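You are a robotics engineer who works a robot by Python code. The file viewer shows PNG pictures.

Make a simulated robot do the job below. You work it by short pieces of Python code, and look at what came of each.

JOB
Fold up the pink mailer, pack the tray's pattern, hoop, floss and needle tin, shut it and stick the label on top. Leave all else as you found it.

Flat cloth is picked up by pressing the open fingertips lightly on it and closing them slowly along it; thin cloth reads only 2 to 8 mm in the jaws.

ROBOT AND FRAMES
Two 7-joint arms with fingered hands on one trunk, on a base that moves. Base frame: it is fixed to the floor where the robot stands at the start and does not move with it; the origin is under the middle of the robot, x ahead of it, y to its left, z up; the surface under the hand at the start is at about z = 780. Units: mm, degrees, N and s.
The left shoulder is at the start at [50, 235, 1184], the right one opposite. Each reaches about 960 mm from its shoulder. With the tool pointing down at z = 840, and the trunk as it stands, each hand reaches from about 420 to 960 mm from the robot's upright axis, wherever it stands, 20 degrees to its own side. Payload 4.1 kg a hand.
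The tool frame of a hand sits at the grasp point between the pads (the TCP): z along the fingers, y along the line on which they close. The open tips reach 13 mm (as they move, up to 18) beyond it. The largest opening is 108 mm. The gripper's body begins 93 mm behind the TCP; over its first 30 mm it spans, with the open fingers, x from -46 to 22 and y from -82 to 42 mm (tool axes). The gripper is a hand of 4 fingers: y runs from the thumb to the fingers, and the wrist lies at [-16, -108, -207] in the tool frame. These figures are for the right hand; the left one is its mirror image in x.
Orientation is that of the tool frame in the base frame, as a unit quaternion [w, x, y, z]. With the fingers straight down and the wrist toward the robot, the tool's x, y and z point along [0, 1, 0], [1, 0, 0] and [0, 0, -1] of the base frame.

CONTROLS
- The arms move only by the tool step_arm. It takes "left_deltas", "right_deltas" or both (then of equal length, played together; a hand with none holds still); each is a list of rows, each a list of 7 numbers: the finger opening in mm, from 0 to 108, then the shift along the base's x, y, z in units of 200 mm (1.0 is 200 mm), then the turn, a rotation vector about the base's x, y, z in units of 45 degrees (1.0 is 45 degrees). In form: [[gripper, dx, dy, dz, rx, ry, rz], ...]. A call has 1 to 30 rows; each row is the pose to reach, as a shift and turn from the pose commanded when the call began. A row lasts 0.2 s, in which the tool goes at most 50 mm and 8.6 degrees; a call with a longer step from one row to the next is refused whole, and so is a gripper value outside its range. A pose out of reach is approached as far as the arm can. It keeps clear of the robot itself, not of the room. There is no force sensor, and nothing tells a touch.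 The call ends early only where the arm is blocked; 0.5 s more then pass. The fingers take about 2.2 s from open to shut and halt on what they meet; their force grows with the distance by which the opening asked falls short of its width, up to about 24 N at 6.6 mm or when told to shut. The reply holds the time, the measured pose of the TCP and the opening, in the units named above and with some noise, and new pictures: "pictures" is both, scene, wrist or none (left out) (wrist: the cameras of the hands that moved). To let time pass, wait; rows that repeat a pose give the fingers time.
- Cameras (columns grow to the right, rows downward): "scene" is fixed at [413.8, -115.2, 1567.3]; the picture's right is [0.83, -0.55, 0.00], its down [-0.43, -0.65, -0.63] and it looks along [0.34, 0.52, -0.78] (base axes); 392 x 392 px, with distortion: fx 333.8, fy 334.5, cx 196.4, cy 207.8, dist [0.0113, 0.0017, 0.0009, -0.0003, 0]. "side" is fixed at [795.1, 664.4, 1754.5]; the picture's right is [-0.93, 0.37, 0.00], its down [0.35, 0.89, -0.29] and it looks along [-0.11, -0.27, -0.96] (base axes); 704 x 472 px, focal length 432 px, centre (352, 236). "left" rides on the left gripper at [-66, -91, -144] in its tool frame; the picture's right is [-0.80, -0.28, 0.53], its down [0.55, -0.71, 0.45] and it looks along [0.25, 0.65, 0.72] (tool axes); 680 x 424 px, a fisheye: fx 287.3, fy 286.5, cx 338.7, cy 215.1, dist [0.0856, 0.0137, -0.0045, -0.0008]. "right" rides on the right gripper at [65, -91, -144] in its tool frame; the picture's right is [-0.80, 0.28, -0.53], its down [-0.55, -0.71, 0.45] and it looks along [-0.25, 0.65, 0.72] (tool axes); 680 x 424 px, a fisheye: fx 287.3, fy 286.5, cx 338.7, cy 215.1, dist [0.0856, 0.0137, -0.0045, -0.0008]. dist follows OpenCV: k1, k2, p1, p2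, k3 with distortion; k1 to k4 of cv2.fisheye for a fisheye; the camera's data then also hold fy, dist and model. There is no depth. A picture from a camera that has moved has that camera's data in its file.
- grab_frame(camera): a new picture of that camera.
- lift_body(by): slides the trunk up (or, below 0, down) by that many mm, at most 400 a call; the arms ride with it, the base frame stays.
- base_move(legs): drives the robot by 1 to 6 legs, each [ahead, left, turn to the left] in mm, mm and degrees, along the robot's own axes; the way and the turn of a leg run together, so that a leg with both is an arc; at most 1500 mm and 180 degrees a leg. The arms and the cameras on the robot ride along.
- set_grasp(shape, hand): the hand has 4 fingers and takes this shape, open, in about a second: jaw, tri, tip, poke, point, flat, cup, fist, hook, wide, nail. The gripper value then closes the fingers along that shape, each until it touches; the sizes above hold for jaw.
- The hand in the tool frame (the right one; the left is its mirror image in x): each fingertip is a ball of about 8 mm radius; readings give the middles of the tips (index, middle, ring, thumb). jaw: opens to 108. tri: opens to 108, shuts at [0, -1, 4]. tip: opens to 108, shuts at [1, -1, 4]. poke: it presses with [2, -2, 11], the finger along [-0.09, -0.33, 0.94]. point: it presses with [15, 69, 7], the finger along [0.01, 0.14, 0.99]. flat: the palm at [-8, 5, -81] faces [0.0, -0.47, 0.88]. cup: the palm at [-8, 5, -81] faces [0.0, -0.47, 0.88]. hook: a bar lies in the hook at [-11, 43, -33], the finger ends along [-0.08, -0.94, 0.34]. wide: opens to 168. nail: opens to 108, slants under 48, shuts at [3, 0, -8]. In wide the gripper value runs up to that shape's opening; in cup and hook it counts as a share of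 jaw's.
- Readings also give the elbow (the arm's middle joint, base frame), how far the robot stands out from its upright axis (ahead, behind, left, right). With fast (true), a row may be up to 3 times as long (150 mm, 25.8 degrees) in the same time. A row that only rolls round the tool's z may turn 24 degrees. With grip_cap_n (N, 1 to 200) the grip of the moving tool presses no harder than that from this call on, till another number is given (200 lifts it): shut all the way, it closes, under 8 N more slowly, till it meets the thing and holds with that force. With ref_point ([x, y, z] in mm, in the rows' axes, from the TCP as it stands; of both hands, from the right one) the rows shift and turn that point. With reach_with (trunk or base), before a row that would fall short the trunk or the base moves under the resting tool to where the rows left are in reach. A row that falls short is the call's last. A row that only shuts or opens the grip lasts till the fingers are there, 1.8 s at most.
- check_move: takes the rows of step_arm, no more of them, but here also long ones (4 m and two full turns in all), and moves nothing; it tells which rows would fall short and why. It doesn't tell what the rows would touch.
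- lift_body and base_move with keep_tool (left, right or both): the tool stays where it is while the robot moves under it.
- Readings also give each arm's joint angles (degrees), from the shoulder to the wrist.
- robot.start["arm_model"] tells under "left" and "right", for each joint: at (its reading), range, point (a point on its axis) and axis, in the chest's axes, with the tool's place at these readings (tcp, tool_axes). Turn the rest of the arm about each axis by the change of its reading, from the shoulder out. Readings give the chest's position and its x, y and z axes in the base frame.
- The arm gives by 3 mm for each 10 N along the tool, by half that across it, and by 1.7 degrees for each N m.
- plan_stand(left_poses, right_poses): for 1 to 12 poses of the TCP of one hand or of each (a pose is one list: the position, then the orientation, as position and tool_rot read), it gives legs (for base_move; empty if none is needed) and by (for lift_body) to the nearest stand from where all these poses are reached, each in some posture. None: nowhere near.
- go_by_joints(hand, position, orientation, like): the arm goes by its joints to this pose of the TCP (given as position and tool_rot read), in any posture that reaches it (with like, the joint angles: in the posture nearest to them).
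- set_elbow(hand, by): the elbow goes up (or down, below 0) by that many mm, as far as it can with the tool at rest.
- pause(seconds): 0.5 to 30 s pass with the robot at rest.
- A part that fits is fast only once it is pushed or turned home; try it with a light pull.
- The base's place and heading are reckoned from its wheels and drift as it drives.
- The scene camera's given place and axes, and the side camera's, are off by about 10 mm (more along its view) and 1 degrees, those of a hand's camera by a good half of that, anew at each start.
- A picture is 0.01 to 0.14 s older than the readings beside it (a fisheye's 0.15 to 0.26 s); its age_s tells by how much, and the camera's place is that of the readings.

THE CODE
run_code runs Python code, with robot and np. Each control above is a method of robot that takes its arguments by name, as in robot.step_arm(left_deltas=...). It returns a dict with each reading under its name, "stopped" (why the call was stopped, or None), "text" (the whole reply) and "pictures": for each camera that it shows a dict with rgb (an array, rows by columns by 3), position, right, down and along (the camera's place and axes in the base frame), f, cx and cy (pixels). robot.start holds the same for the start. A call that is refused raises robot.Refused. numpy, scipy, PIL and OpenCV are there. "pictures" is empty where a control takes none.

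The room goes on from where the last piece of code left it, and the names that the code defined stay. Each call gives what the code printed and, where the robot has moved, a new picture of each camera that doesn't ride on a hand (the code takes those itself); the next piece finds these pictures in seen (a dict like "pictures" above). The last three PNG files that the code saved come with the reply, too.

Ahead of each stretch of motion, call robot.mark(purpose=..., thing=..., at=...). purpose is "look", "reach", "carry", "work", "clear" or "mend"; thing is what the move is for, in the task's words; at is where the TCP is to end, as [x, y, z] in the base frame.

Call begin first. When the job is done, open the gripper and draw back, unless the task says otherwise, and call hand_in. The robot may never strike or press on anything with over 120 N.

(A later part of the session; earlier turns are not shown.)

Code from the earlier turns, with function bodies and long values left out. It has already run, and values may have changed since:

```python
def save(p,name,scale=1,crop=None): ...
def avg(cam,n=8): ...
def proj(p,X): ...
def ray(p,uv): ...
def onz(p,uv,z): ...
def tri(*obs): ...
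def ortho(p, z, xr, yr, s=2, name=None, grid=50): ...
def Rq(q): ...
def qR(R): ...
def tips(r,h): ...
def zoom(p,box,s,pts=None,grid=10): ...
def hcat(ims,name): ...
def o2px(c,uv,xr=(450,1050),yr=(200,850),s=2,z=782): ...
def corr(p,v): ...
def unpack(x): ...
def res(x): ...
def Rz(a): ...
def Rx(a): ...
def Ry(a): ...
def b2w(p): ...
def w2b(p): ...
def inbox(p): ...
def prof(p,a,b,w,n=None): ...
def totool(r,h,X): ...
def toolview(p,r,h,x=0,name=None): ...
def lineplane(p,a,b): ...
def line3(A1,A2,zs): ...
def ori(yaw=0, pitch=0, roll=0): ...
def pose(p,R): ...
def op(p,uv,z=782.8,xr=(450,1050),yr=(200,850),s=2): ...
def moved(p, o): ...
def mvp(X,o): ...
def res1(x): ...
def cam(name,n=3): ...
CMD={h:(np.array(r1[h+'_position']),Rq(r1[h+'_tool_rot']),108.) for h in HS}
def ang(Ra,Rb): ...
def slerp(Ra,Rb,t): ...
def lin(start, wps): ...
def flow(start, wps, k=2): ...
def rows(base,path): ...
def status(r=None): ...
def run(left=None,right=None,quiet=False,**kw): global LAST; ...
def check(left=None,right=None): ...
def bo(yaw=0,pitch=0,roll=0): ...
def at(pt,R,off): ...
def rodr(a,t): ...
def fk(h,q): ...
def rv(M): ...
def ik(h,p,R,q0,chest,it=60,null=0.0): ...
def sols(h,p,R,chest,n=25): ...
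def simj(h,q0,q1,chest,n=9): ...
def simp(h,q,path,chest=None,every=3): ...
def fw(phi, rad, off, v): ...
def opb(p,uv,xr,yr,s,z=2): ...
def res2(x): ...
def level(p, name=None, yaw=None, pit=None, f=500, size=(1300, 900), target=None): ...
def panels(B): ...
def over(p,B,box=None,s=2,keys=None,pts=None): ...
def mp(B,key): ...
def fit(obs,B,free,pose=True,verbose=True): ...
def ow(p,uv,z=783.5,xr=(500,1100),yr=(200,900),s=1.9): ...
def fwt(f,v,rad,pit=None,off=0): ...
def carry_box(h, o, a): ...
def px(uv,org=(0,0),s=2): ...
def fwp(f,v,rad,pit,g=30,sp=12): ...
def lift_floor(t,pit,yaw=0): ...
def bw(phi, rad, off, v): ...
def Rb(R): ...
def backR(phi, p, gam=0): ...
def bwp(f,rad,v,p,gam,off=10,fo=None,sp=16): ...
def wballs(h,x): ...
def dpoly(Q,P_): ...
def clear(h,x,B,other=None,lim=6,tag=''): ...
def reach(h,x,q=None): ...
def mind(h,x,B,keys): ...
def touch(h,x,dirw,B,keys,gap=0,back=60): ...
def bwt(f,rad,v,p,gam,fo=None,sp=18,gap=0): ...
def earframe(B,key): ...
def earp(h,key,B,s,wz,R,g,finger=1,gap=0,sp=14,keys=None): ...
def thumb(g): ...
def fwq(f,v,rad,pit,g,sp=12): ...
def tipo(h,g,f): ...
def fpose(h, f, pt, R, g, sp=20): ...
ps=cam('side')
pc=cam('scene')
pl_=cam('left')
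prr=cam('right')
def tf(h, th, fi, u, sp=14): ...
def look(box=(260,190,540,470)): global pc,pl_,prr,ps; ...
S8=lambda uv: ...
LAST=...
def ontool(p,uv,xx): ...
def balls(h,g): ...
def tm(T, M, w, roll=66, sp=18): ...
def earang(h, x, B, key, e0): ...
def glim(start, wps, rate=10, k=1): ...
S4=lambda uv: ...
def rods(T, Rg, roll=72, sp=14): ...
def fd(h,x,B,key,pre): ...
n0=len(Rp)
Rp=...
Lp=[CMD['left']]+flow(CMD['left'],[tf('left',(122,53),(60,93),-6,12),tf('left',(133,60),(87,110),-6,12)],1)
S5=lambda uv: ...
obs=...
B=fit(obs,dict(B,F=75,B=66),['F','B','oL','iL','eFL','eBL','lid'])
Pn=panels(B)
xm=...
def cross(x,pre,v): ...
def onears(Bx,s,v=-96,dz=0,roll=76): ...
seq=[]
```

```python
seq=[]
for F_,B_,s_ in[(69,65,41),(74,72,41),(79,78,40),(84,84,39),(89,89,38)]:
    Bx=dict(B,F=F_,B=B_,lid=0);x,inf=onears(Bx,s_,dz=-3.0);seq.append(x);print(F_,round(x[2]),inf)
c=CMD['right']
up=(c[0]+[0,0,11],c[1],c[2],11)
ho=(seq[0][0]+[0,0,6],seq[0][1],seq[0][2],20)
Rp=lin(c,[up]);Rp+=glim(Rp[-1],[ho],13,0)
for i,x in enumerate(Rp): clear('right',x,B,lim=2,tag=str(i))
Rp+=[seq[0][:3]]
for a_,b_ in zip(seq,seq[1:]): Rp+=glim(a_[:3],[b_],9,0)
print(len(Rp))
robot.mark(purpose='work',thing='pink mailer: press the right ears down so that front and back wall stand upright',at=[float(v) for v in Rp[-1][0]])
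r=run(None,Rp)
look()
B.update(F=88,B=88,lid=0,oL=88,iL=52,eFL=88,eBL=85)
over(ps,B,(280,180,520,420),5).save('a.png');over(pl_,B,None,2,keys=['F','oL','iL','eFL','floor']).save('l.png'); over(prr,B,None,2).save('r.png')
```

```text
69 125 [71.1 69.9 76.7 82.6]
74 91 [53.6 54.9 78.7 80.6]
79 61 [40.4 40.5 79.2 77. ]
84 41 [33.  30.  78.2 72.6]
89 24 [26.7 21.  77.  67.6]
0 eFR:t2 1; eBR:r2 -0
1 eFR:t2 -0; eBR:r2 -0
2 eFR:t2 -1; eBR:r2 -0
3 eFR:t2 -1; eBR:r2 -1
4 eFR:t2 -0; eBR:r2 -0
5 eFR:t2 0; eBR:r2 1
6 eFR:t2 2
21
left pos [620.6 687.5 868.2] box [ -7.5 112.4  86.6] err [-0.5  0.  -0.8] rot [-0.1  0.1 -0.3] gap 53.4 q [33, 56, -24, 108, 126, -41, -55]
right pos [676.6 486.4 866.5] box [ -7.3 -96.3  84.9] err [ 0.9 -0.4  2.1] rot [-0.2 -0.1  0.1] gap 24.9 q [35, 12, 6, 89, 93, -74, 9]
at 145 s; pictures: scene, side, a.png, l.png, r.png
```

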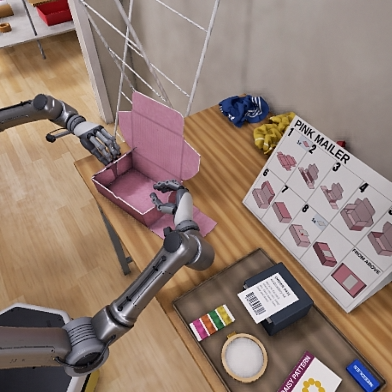

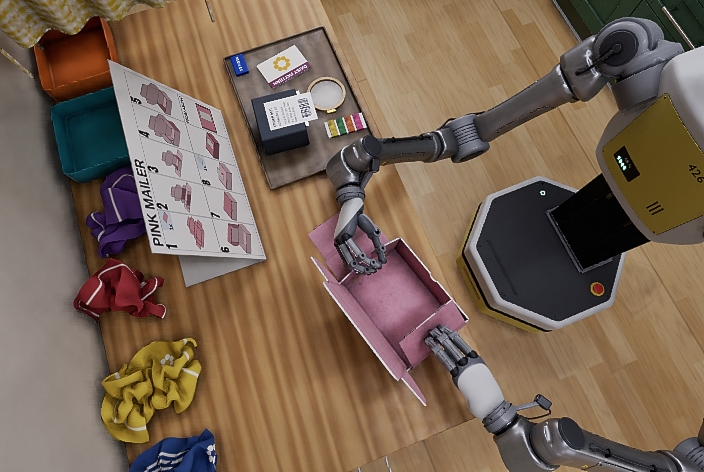

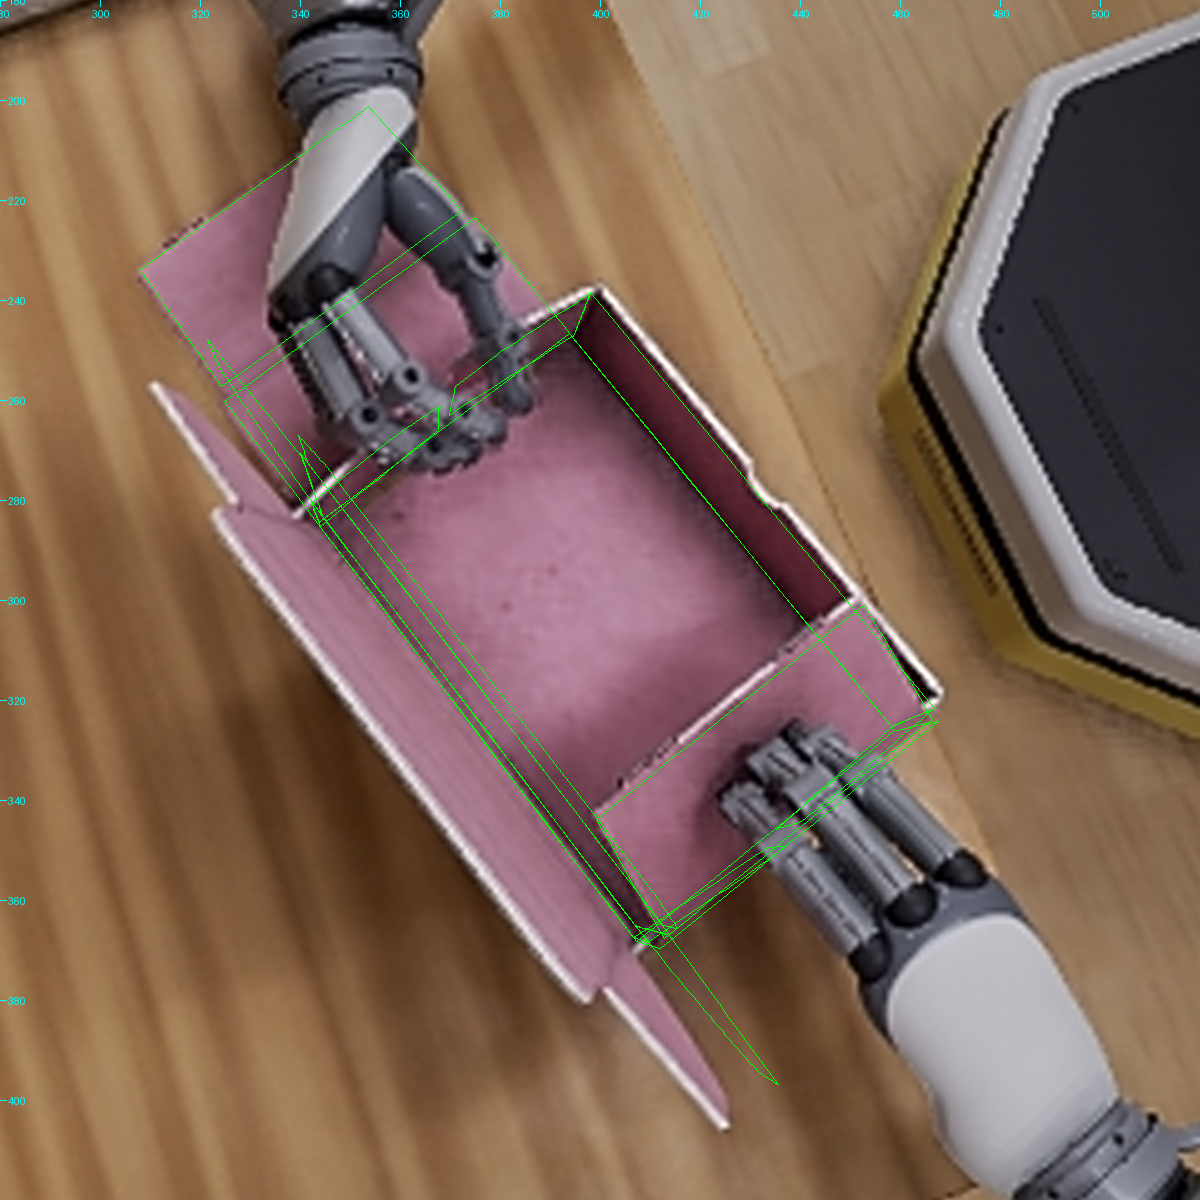

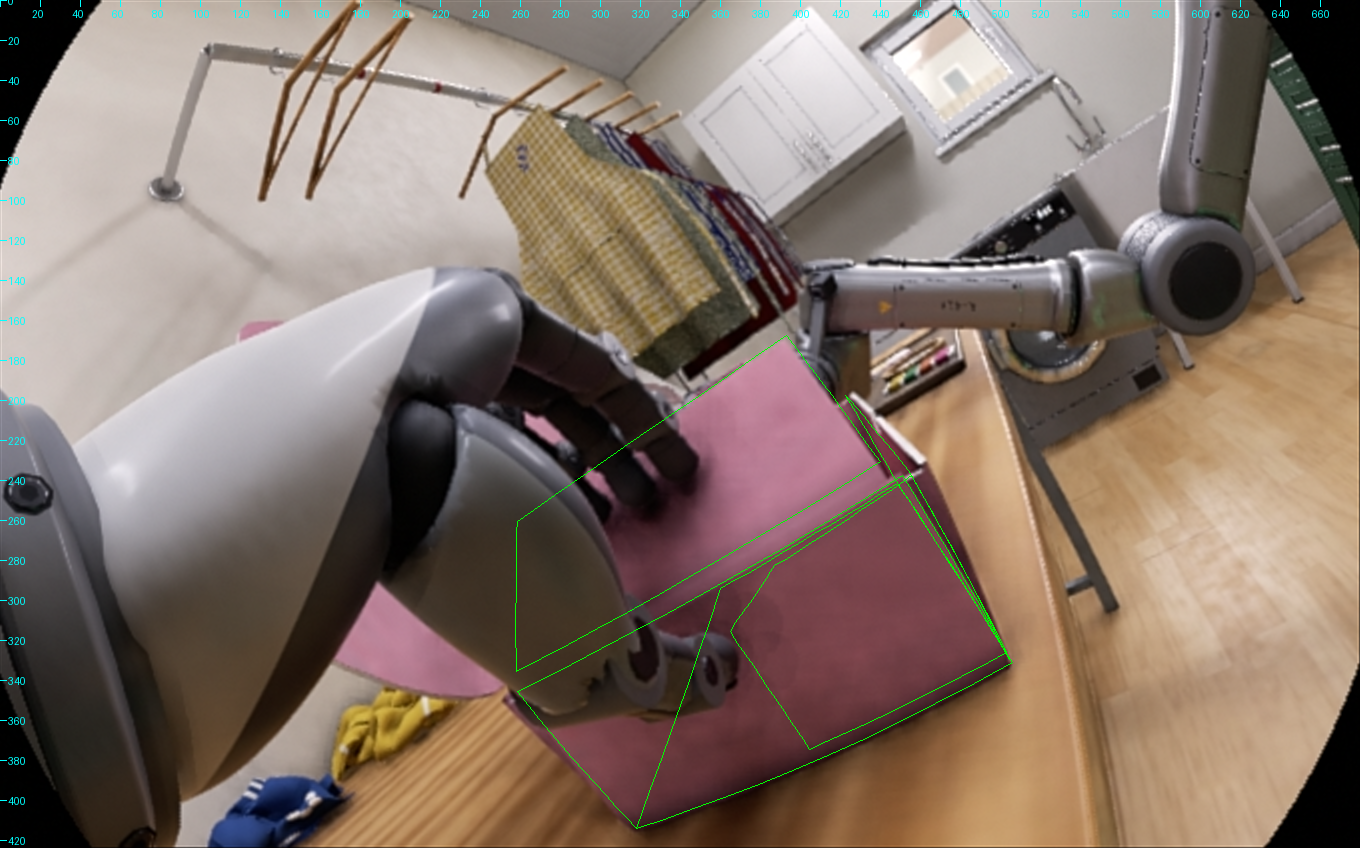

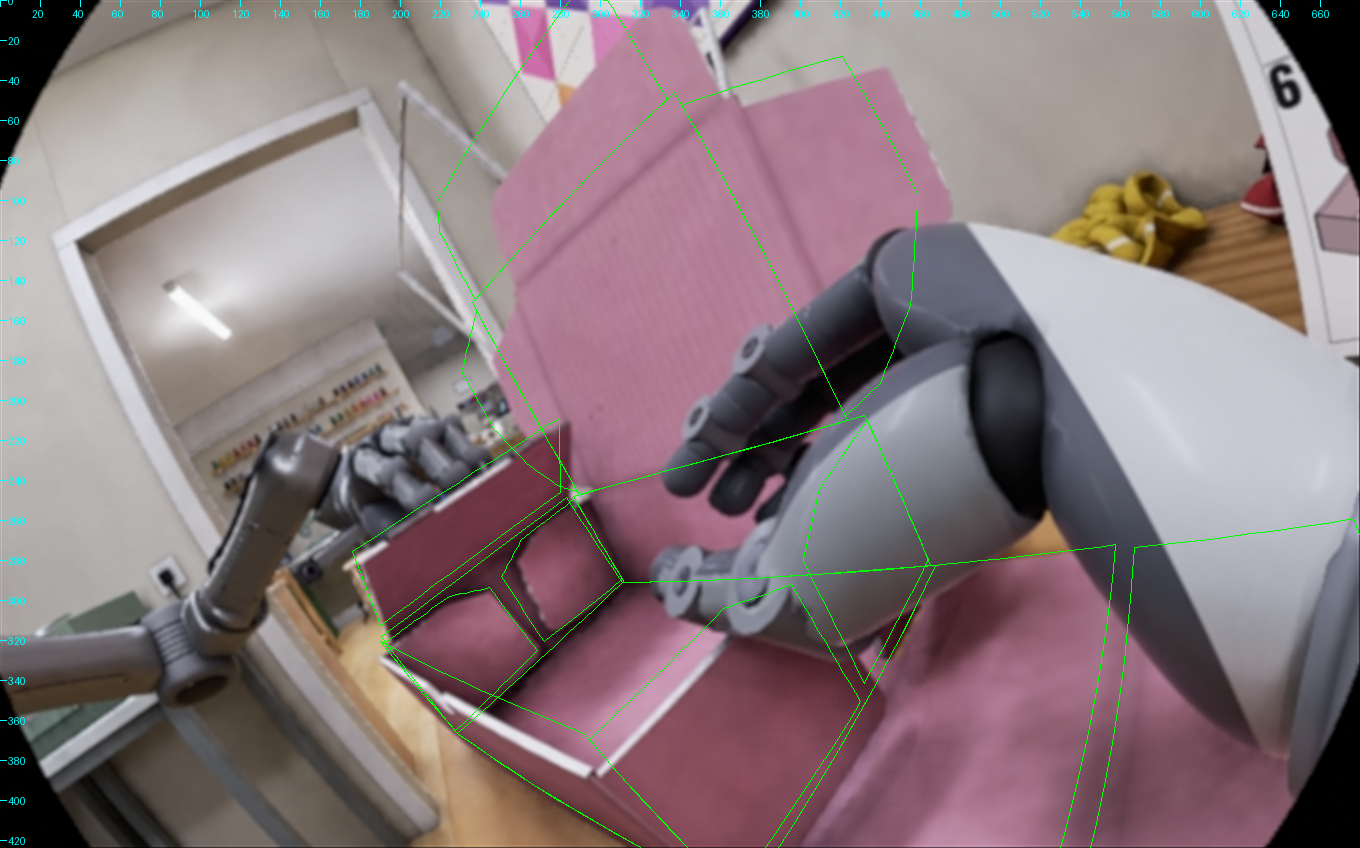

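```python
B.update(F=86,B=82,eFL=92,eBL=92,oL=90,iL=51)
W3=[tf('left',(125.5,57),(73,99),-5,12),tf('left',(125,53),(66,80),-5,12),tf('left',(125,48),(69,61),-5,12),tf('left',(125,43),(79,46),-5,12),tf('left',(125,39),(90,37),-5,10),tf('left',(124.7,36),(99,32),-5,8)]
Lp=glim(CMD['left'],W3,7,1)
e=Lp[-1];Lp+=[(e[0]+[0,0,-2],e[1],0),(e[0]+[0,0,-4],e[1],0)]
for i,x in enumerate(Lp):
    clear('left',x,dict(B,iL=180,oL=90),CMD['right'],lim=2,tag='%d g%.0f '%(i,x[2])+str([np.round(w2b(x[0]+x[1]@tipo('left',x[2],f))).tolist() for f in 'mt']))
c=CMD['right'];Rp=[(c[0]+[0,0,-0.8],c[1],20),(c[0]+[0,0,-1.6],c[1],20)]
simp('left',LAST['left_joint angles'],Lp,every=5)
check(Lp,Rp)
```

```text
0 g52 [[4.0, 79.0, 104.0], [-3.0, 130.0, 58.0]] 
1 g52 [[5.0, 73.0, 98.0], [-2.0, 126.0, 56.0]] 
2 g51 [[5.0, 69.0, 89.0], [-2.0, 125.0, 55.0]] oL:ttip 1
3 g50 [[5.0, 66.0, 79.0], [-2.0, 126.0, 53.0]] oL:ttip 1
4 g46 [[5.0, 67.0, 69.0], [-2.0, 125.0, 51.0]] oL:ttip 1
5 g42 [[5.0, 69.0, 60.0], [-3.0, 125.0, 48.0]] oL:ttip 1
6 g36 [[5.0, 74.0, 52.0], [-3.0, 125.0, 46.0]] oL:ttip 1
7 g30 [[5.0, 79.0, 45.0], [-3.0, 125.0, 43.0]] oL:ttip 1
8 g24 [[5.0, 84.0, 40.0], [-4.0, 125.0, 41.0]] oL:ttip 1
9 g19 [[5.0, 90.0, 36.0], [-4.0, 125.0, 39.0]] oL:ttip 1
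10 g14 [[5.0, 95.0, 33.0], [-5.0, 125.0, 38.0]] oL:ttip 1
11 g9 [[5.0, 99.0, 31.0], [-5.0, 125.0, 36.0]] oL:ttip 0; iL:mtip 0
12 g0 [[5.0, 104.0, 30.0], [-6.0, 120.0, 33.0]] eFL:itip -2; eBL:mtip -2; oL:ttip -4; iL:mtip -4
13 g0 [[5.0, 104.0, 28.0], [-6.0, 120.0, 31.0]] eFL:itip -2; eBL:mtip -2; oL:ttip -4; iL:mtip -4
0 [35, 55, -25, 109, 119, -42, -48] e0.000 mg 35 elbow [ 285.9 1070.6  896.1]
5 [51, 56, -41, 111, 93, -57, -20] e0.000 mg 33 elbow [ 347.4 1048.8  956.3]
10 [62, 54, -53, 109, 88, -68, -12] e0.000 mg 35 elbow [ 384.5 1022.7  998.4]
13 [65, 54, -57, 108, 88, -68, -11] e0.000 mg 36 elbow [ 390.  1019.2 1011.1]
14 rows: every row is in reach
left fingertips at the last pose, as now bent (base frame): [[623.0, 652.0, 805.0], [641.0, 657.0, 805.0], [658.0, 661.0, 808.0], [616.0, 721.0, 817.0]]
right fingertips at the last pose, as now bent (base frame): [[681.0, 494.0, 874.0], [693.0, 495.0, 860.0], [704.0, 493.0, 846.0], [669.0, 483.0, 863.0]]
at 145 s; pictures: scene, side
```

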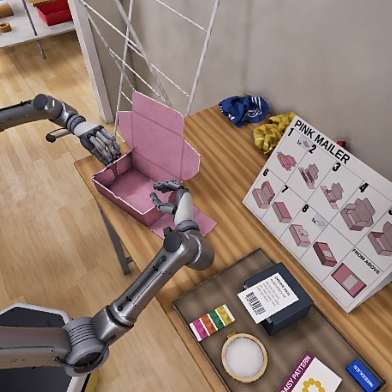

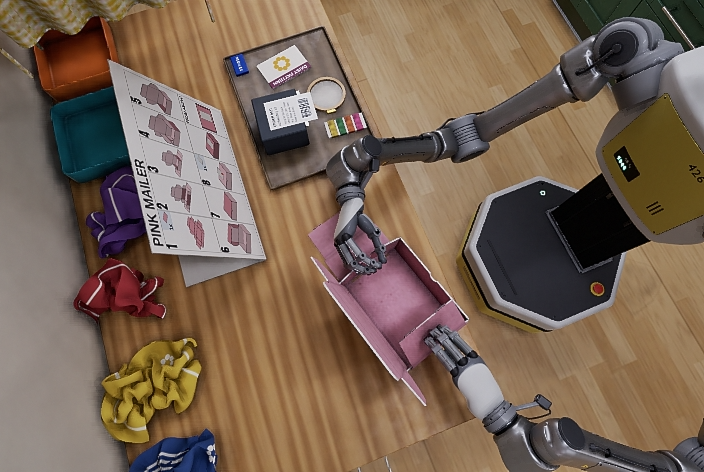

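```python
robot.mark(purpose='work',thing='pink mailer: roll the left inner wall down and lock its tabs',at=[float(v) for v in Lp[-1][0]])
r=run(Lp,Rp);print(LAST['text'])
look()
B.update(F=88,B=87,lid=0,oL=90,iL=180,eFL=90,eBL=90)
over(ps,B,(280,180,520,420),5).save('a.png');over(pl_,B,None,2,keys=['F','oL','iL','floor']).save('l.png'); level(prr,'r.png',f=1300,target=b2w([0,110,35]))
```

```text
left pos [623.4 685.5 815.9] box [ -5.3 109.8  34.3] err [ 0.  -1.2  1.4] rot [-0.3  0.3  0.1] gap 25.8 q [69, 57, -63, 109, 91, -64, -10]
right pos [675.7 485.3 865.5] box [ -8.4 -97.1  83.9] err [-0.  -1.5  2.7] rot [-0.2 -0.1  0.2] gap 20.5 q [35, 12, 6, 89, 93, -74, 9]
time_s: 148.8
left_position: [623.4, 685.5, 815.9]
left_tool_rot: [-0.074, 0.988, 0.135, -0.013]
left_finger_gap: 25.8
left_shape: jaw
left_fingertips: [[-9.1, 19.1, 2.6], [10.1, 20.1, 4.7], [27.8, 21.9, 0.0], [1.0, -14.5, 1.9]]
left_joint angles: [69.4, 57.0, -63.2, 109.4, 91.1, -63.7, -9.7]
left_elbow: [391.7, 1024.8, 1036.5]
right_position: [675.7, 485.3, 865.5]
right_tool_rot: [-0.431, 0.324, 0.715, 0.445]
right_finger_gap: 20.5
right_shape: wide
right_fingertips: [[7.8, 18.1, 3.8], [-10.4, 18.0, 4.2], [-27.5, 18.9, 0.4], [0.1, -17.8, 2.7]]
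right_joint angles: [34.8, 12.4, 6.5, 88.7, 92.9, -74.1, 8.9]
right_elbow: [327.0, 248.5, 763.7]
left joints allow a turn about the tool's z of: [170.0, -160.0]
right joints allow a turn about the tool's z of: [160.0, -70.0]
trunk travel left (down, up): [-558.0, 382.0]
robot x, y, heading: [4.8, 551.4, -0.2]
stands out: [757.0, 289.0, 547.0, 356.0]
chest position: [7.1, 548.0, 1047.2]
chest axes: [[1.0, -0.0039, -0.0038], [0.0039, 1.0, -0.0002], [0.0038, 0.0001, 1.0]]
at 149 s; pictures: scene, side, a.png, l.png, r.png
```

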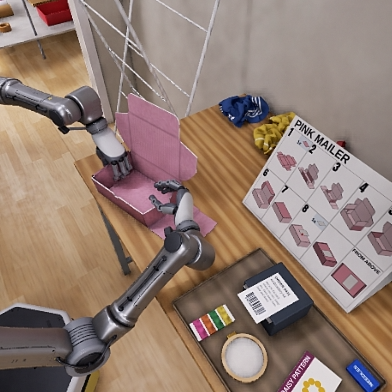

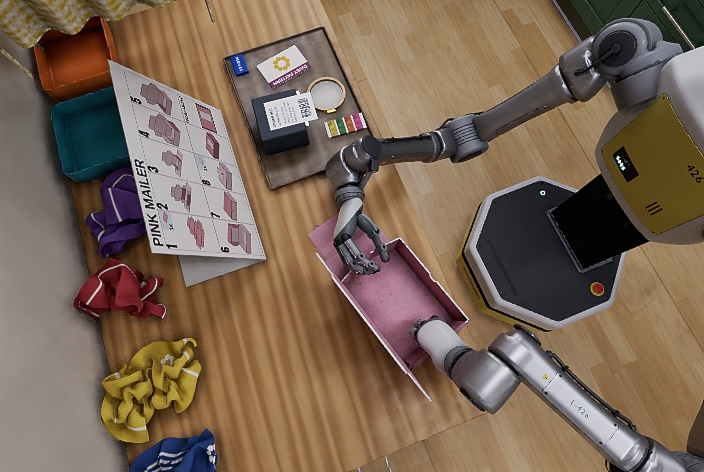

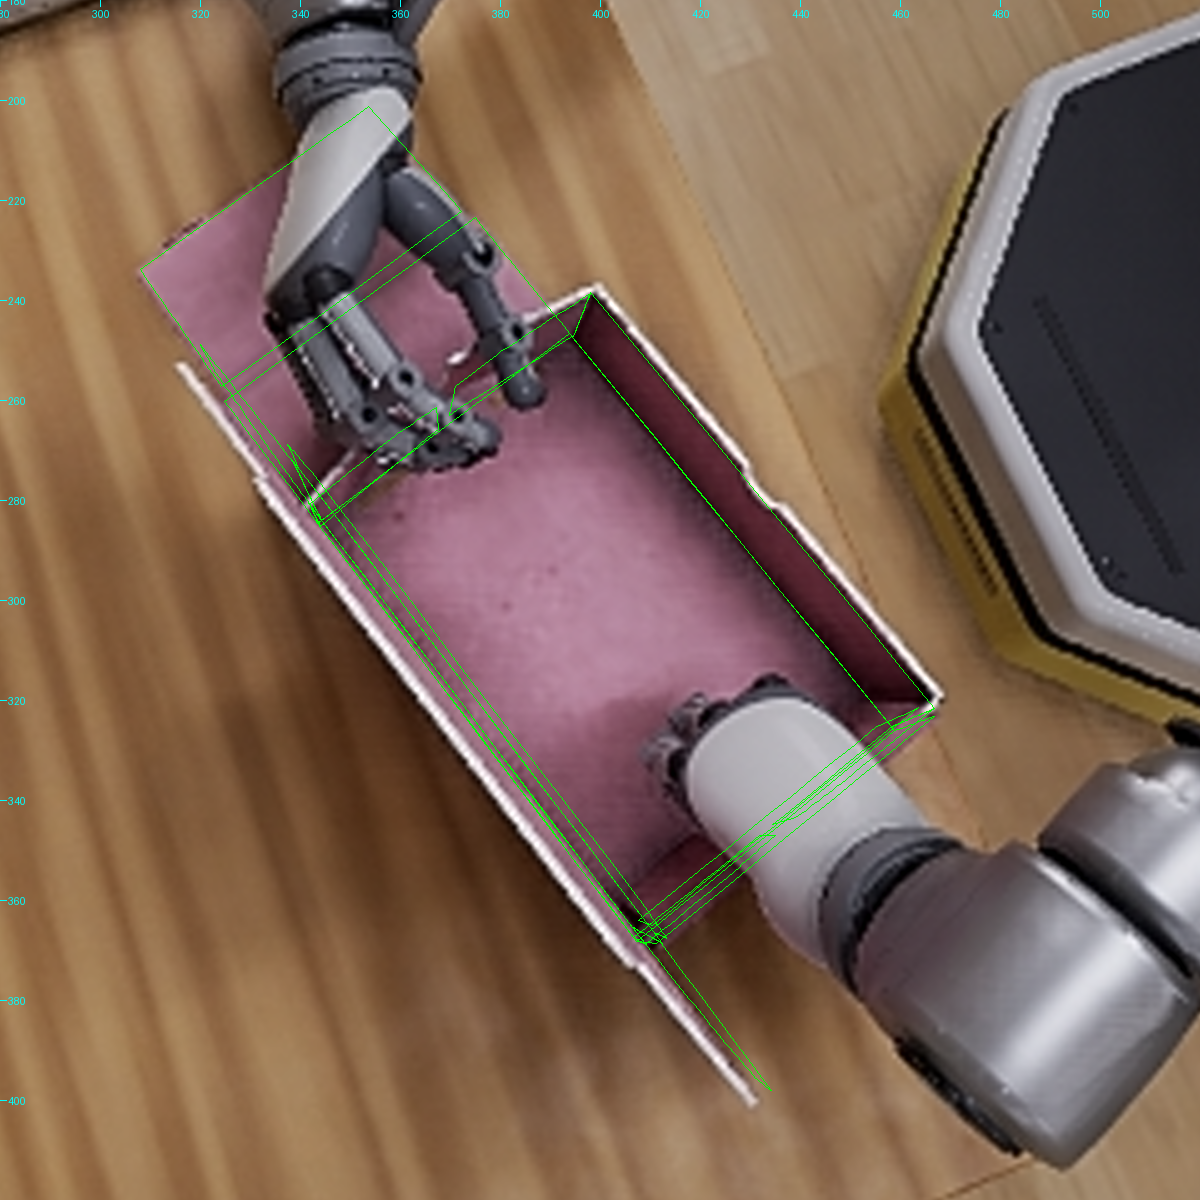

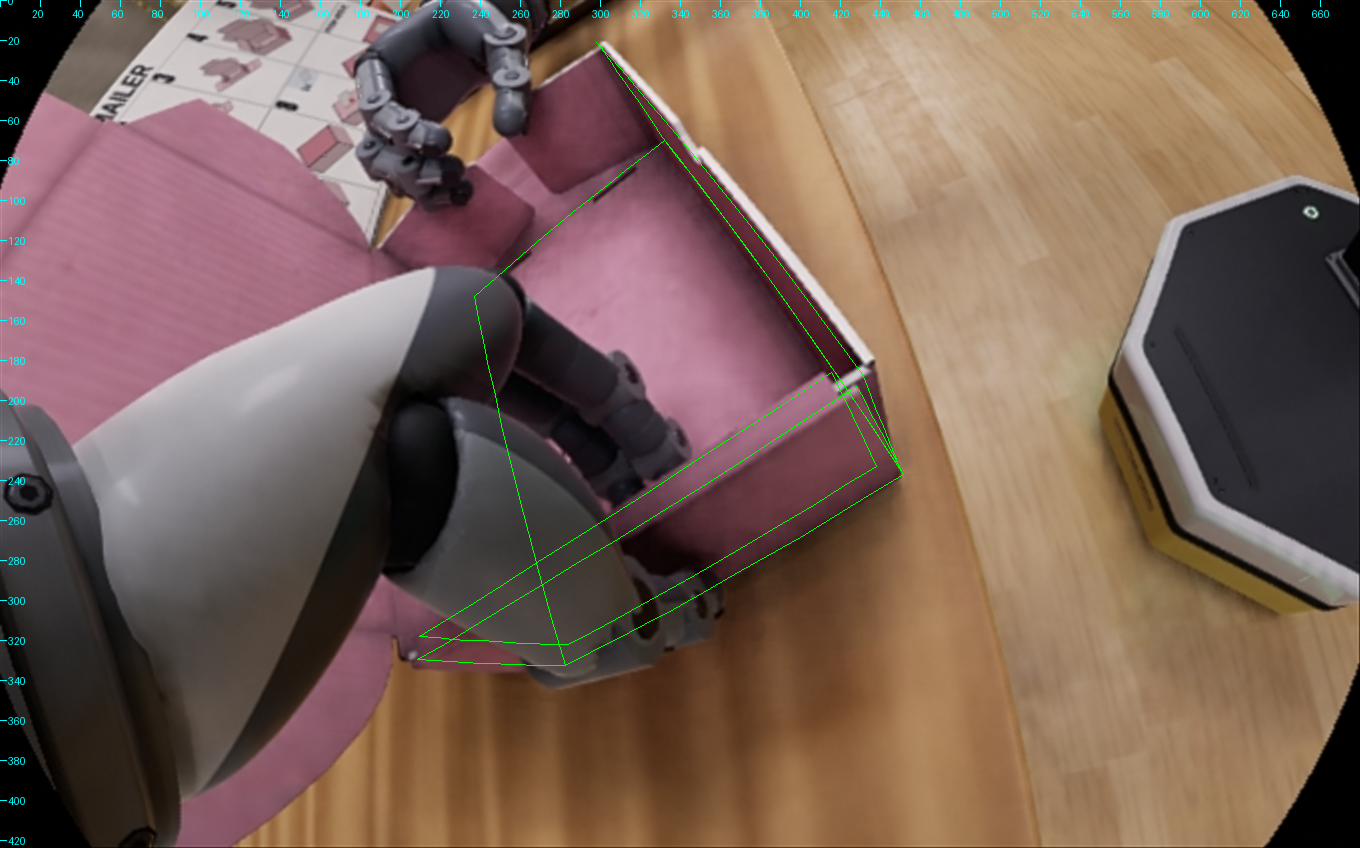

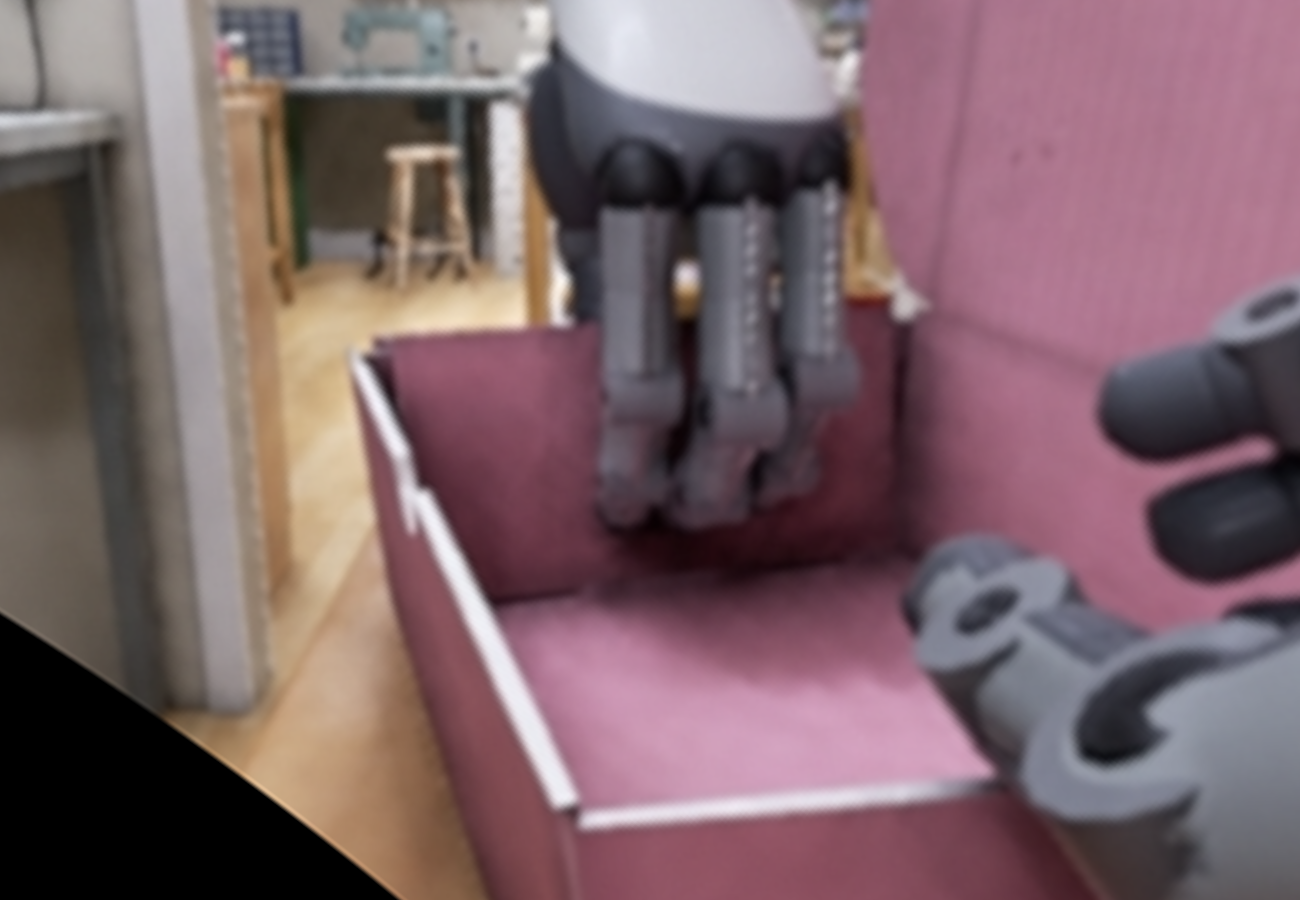

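```python
def rd():
    global LAST
    r=robot.grab_frame(camera='left');return r
r=rd();print(r['text'][:600])
look()
level(prr,'r.png',f=2200,target=b2w([0,110,25]))
level(pl_,'l.png',f=900,target=b2w([-50,110,40]))
zoom(pc,(85,140,155,210),14).save('b.png')
```

```text
taken
at 149 s; pictures: r.png, l.png, b.png
```

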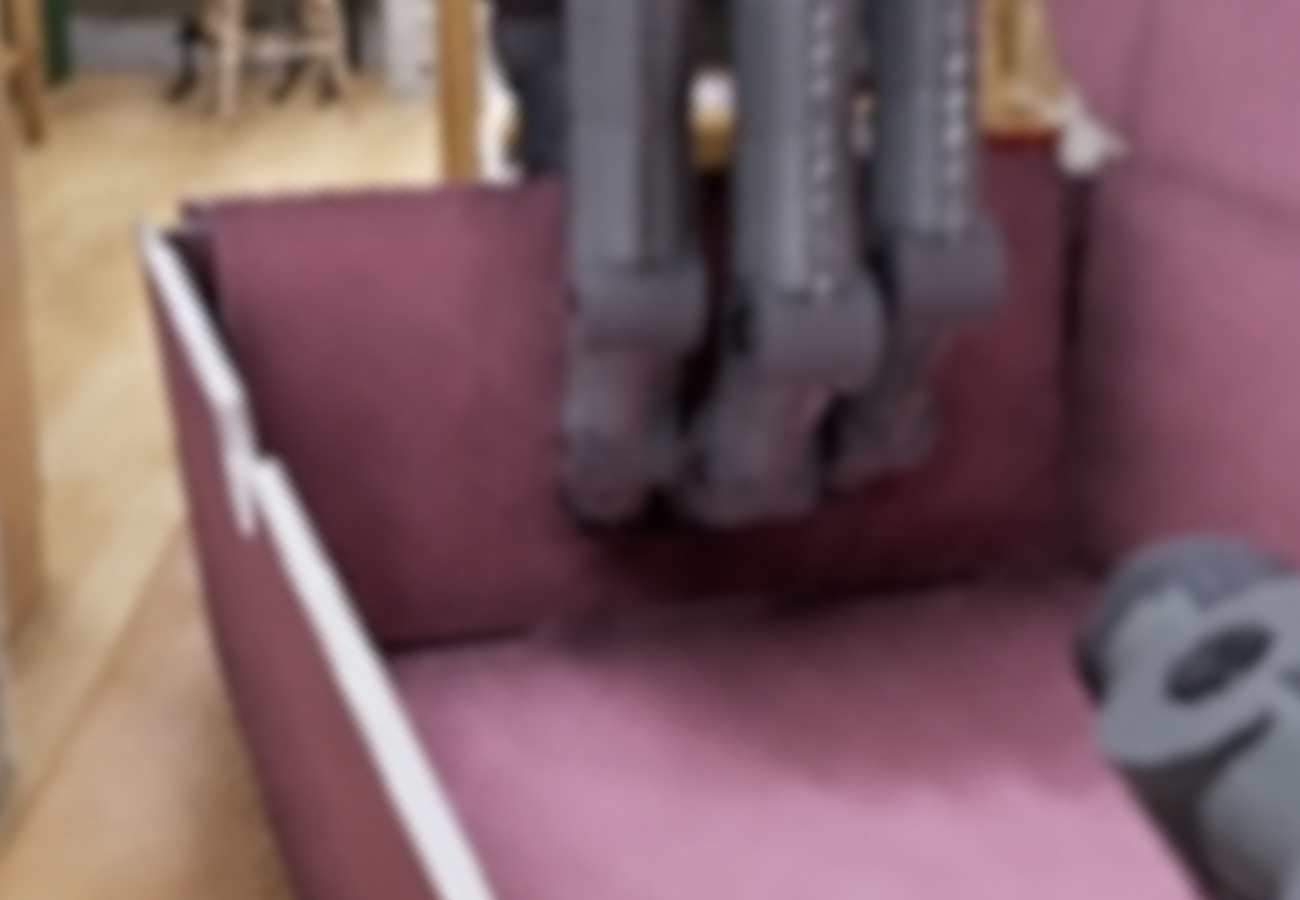

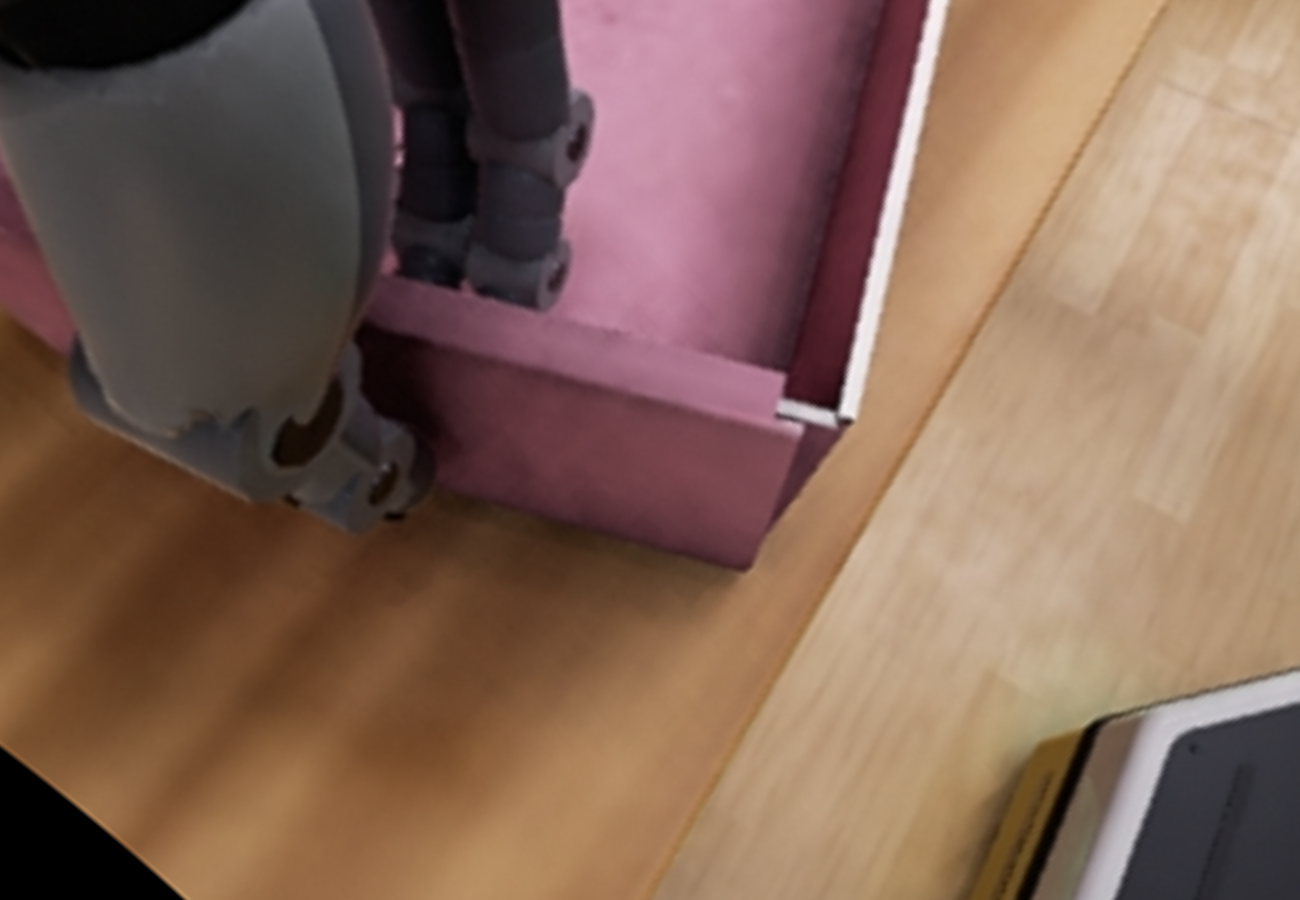

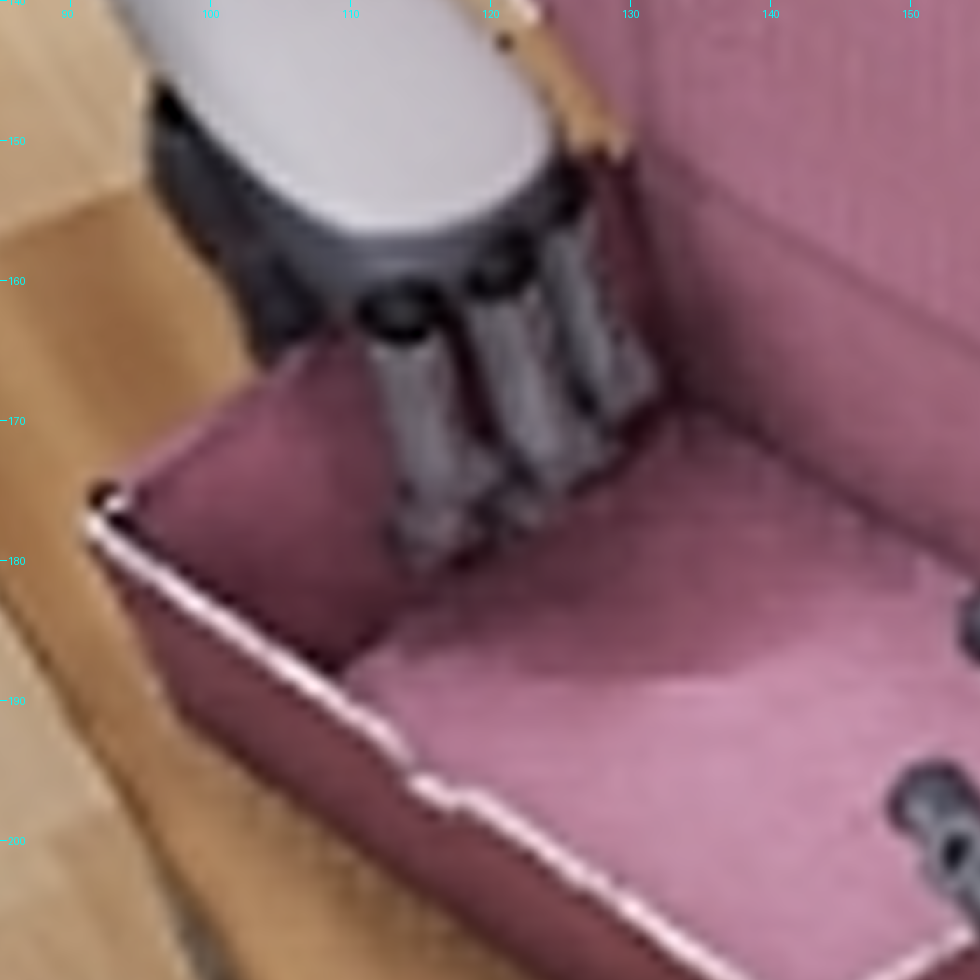

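```python
LAST=robot.pause(seconds=0.5);print(LAST['text']);status()
for h in('left','right'):print({k:np.round(w2b(v),1) for k,v in zip('imrt',tips(LAST,h))})
look()
q=level(prr,None,f=2200,target=b2w([0,110,25]));over(q,B,None,1,keys=['iL','floor','F','B']).save('r.png')
q=level(pl_,None,f=900,target=b2w([-50,110,40]));over(q,B,None,1,keys=['iL','oL','F']).save('l.png')
```

```text
time_s: 149.4
left_position: [623.2, 685.7, 815.9]
left_tool_rot: [-0.074, 0.988, 0.135, -0.013]
left_finger_gap: 22.3
left_shape: jaw
left_fingertips: [[-8.1, 18.5, 4.2], [9.3, 19.2, 4.3], [27.8, 21.9, 0.0], [0.0, -13.2, 0.8]]
left_joint angles: [69.3, 57.1, -63.2, 109.5, 91.1, -63.7, -9.7]
left_elbow: [389.0, 1026.0, 1039.5]
right_position: [675.8, 485.3, 865.8]
right_tool_rot: [-0.43, 0.324, 0.715, 0.446]
right_finger_gap: 20.7
right_shape: wide
right_fingertips: [[7.8, 18.1, 3.8], [-10.4, 18.0, 4.2], [-27.8, 18.4, 0.9], [-1.1, -17.8, 3.0]]
right_joint angles: [34.8, 12.4, 6.5, 88.6, 93.0, -74.1, 8.7]
right_elbow: [327.4, 248.5, 761.2]
trunk travel left (down, up): [-558.0, 382.0]
robot x, y, heading: [4.8, 551.4, -0.2]
stands out: [757.0, 289.0, 547.0, 356.0]
chest position: [7.0, 548.0, 1047.2]
chest axes: [[1.0, -0.0039, -0.0037], [0.0039, 1.0, -0.0002], [0.0037, 0.0002, 1.0]]
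left pos [623.2 685.7 815.9] box [ -5.4 110.   34.3] err [-0.2 -1.   1.4] rot [-0.3  0.3  0.1] gap 22.3 q [69, 57, -63, 110, 91, -64, -10]
right pos [675.8 485.3 865.8] box [ -8.3 -97.2  84.2] err [ 0.1 -1.5  3. ] rot [-0.2 -0.2  0.1] gap 20.7 q [35, 12, 6, 89, 93, -74, 9]
{'i': array([-13.6,  92.3,  27.4]), 'm': array([ 3.8, 91.7, 27.1]), 'r': array([22.4, 88.4, 30.9]), 't': array([ -5.5, 123.2,  35.5])}
{'i': array([  5.1, -89.3,  96.9]), 'm': array([ 11.9, -92.3,  80.3]), 'r': array([ 19.2, -98.8,  65.5]), 't': array([-24.5, -97.2,  76.1])}
at 150 s; pictures: scene, side, r.png, l.png
```

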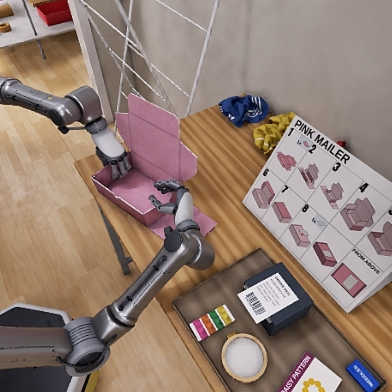

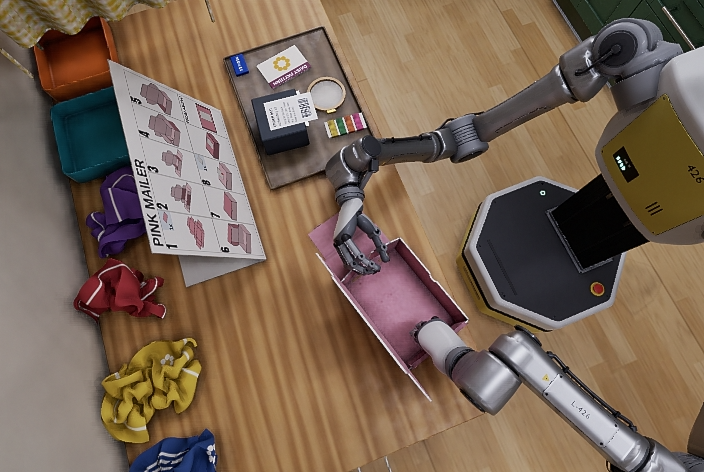

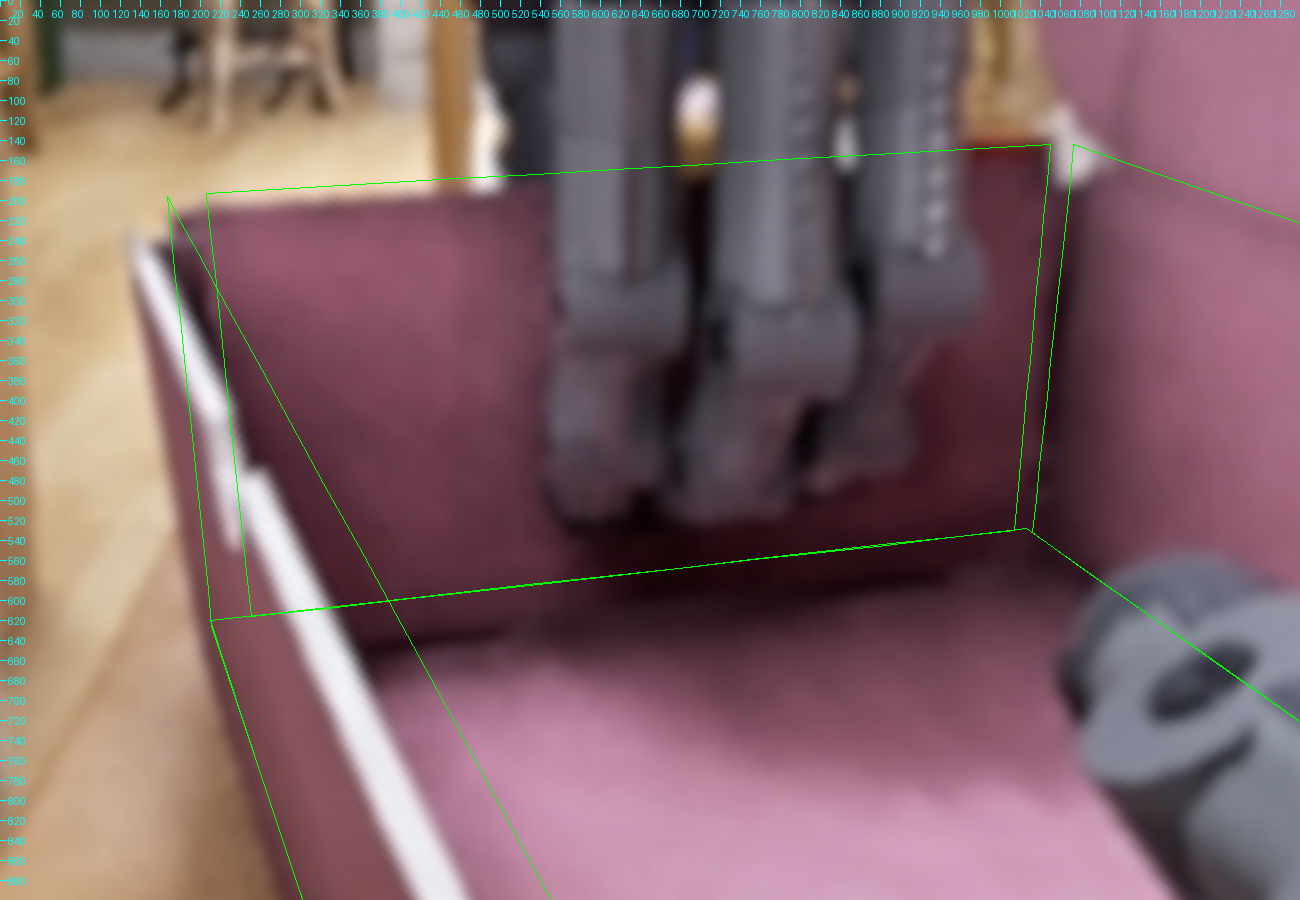

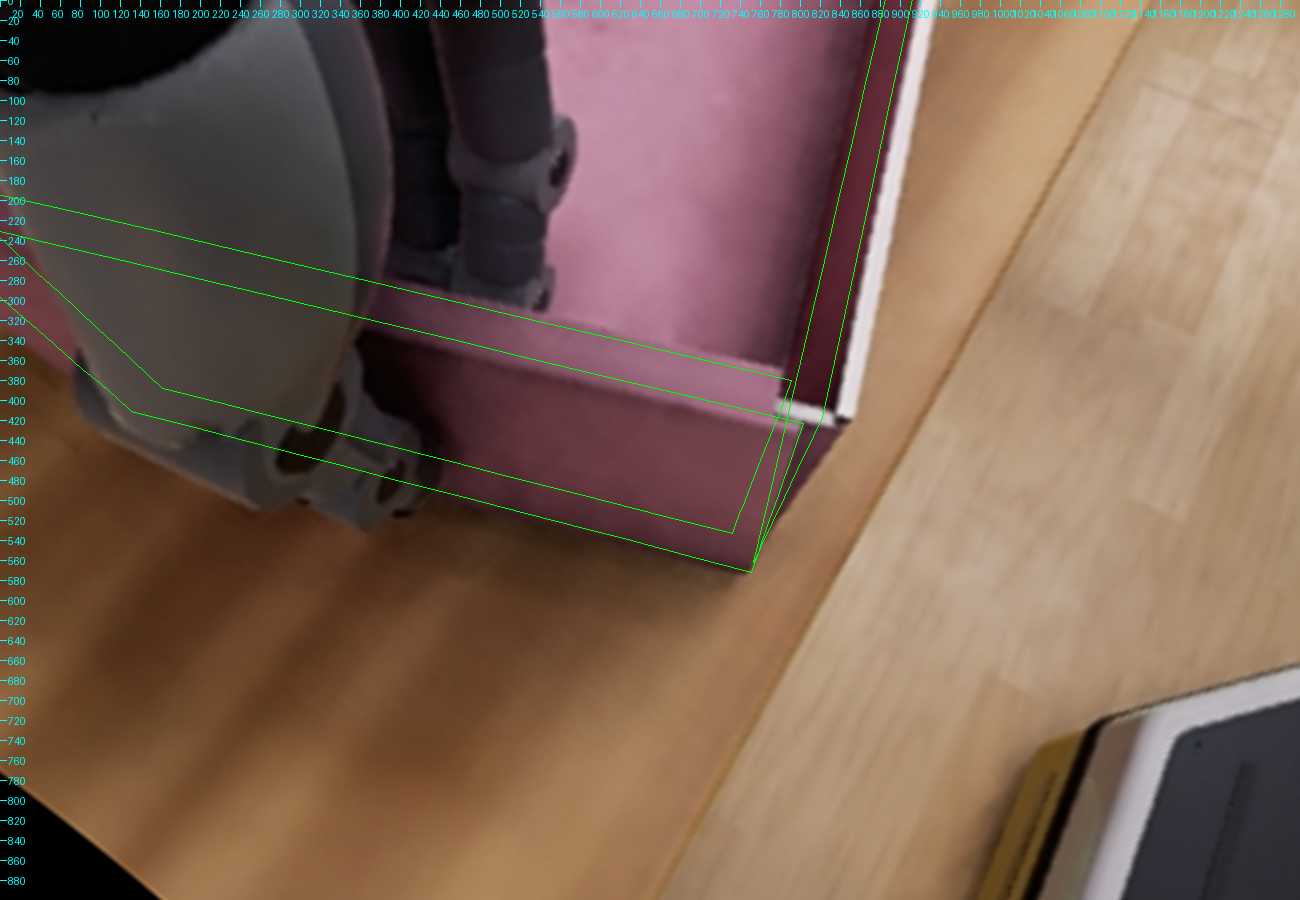

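```python
c=CMD['left']
th=c[0]+c[1]@np.array([0,-13,1.])
def aboutth(th,pit,g=0,sp=6):
    R=bo(-90,pit);return (th-R@np.array([0,-13,1.]),R,g,sp)
dn=np.array([0,0,-13.])
Lp=lin(c,[aboutth(th+dn,-9,0,7),aboutth(th+dn+[0,0,1],-2,0,6),aboutth(th+dn+[0,0,2],5,0,6)])
Lp+=[Lp[-1]]*2
print(len(Lp))
robot.mark(purpose='work',thing='pink mailer: press the left inner wall out till its tabs drop in',at=[float(v) for v in Lp[-1][0]])
r=run(Lp);print(LAST['text'][:330], LAST['text'][-200:])
print({k:np.round(w2b(v),1) for k,v in zip('imrt',tips(LAST,'left'))})
look()
q=level(prr,None,f=2200,target=b2w([0,110,25]));over(q,B,None,1,keys=['iL','floor','F','B']).save('r.png')
q=level(pl_,None,f=900,target=b2w([-50,110,40]));over(q,B,None,1,keys=['iL','oL','F']).save('l.png')
```

```text
6
left pos [623.9 687.2 811.2] box [ -4.4 111.3  29.6] err [0.5 0.4 4.6] rot [ 0.  -0.1  0.3] gap 12.5 q [62, 61, -58, 112, 94, -51, -17]
right pos [675.5 487.  864.8] box [ -8.2 -95.5  83.2] err [-0.2  0.2  2. ] rot [-0.2  0.   0.1] gap 20.8 q [35, 12, 6, 88, 93, -74, 9]
time_s: 151.8
left_position: [623.9, 687.2, 811.2]
left_tool_rot: [0.043, 0.99, 0.137, 0.007]
left_finger_gap: 12.5
left_shape: jaw
left_fingertips: [[-8.6, 11.2, 2.9], [9.5, 12.8, 2.5], [27.0, 14.2, -0.7], [-0.8, -8.8, 1.4]]
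left_joint angles: [61.7, 61.4, -58.3, 111.8, 94.3, -51.2, -16.7]
left_elbow: [359.2, 1055.8, 1014.8]
ri bot x, y, heading: [4.8, 551.4, -0.2]
stands out: [756.0, 289.0, 583.0, 355.0]
chest position: [5.1, 549.3, 1048.1]
chest axes: [[1.0, -0.0039, -0.0027], [0.0039, 1.0, -0.0007], [0.0028, 0.0007, 1.0]]
{'i': array([-12.9,  99.8,  27.7]), 'm': array([ 5.2, 98.3, 28.2]), 'r': array([22.7, 97.3, 31.6]), 't': array([ -5.2, 119.9,  27.4])}
at 152 s; pictures: scene, side, r.png, l.png
```

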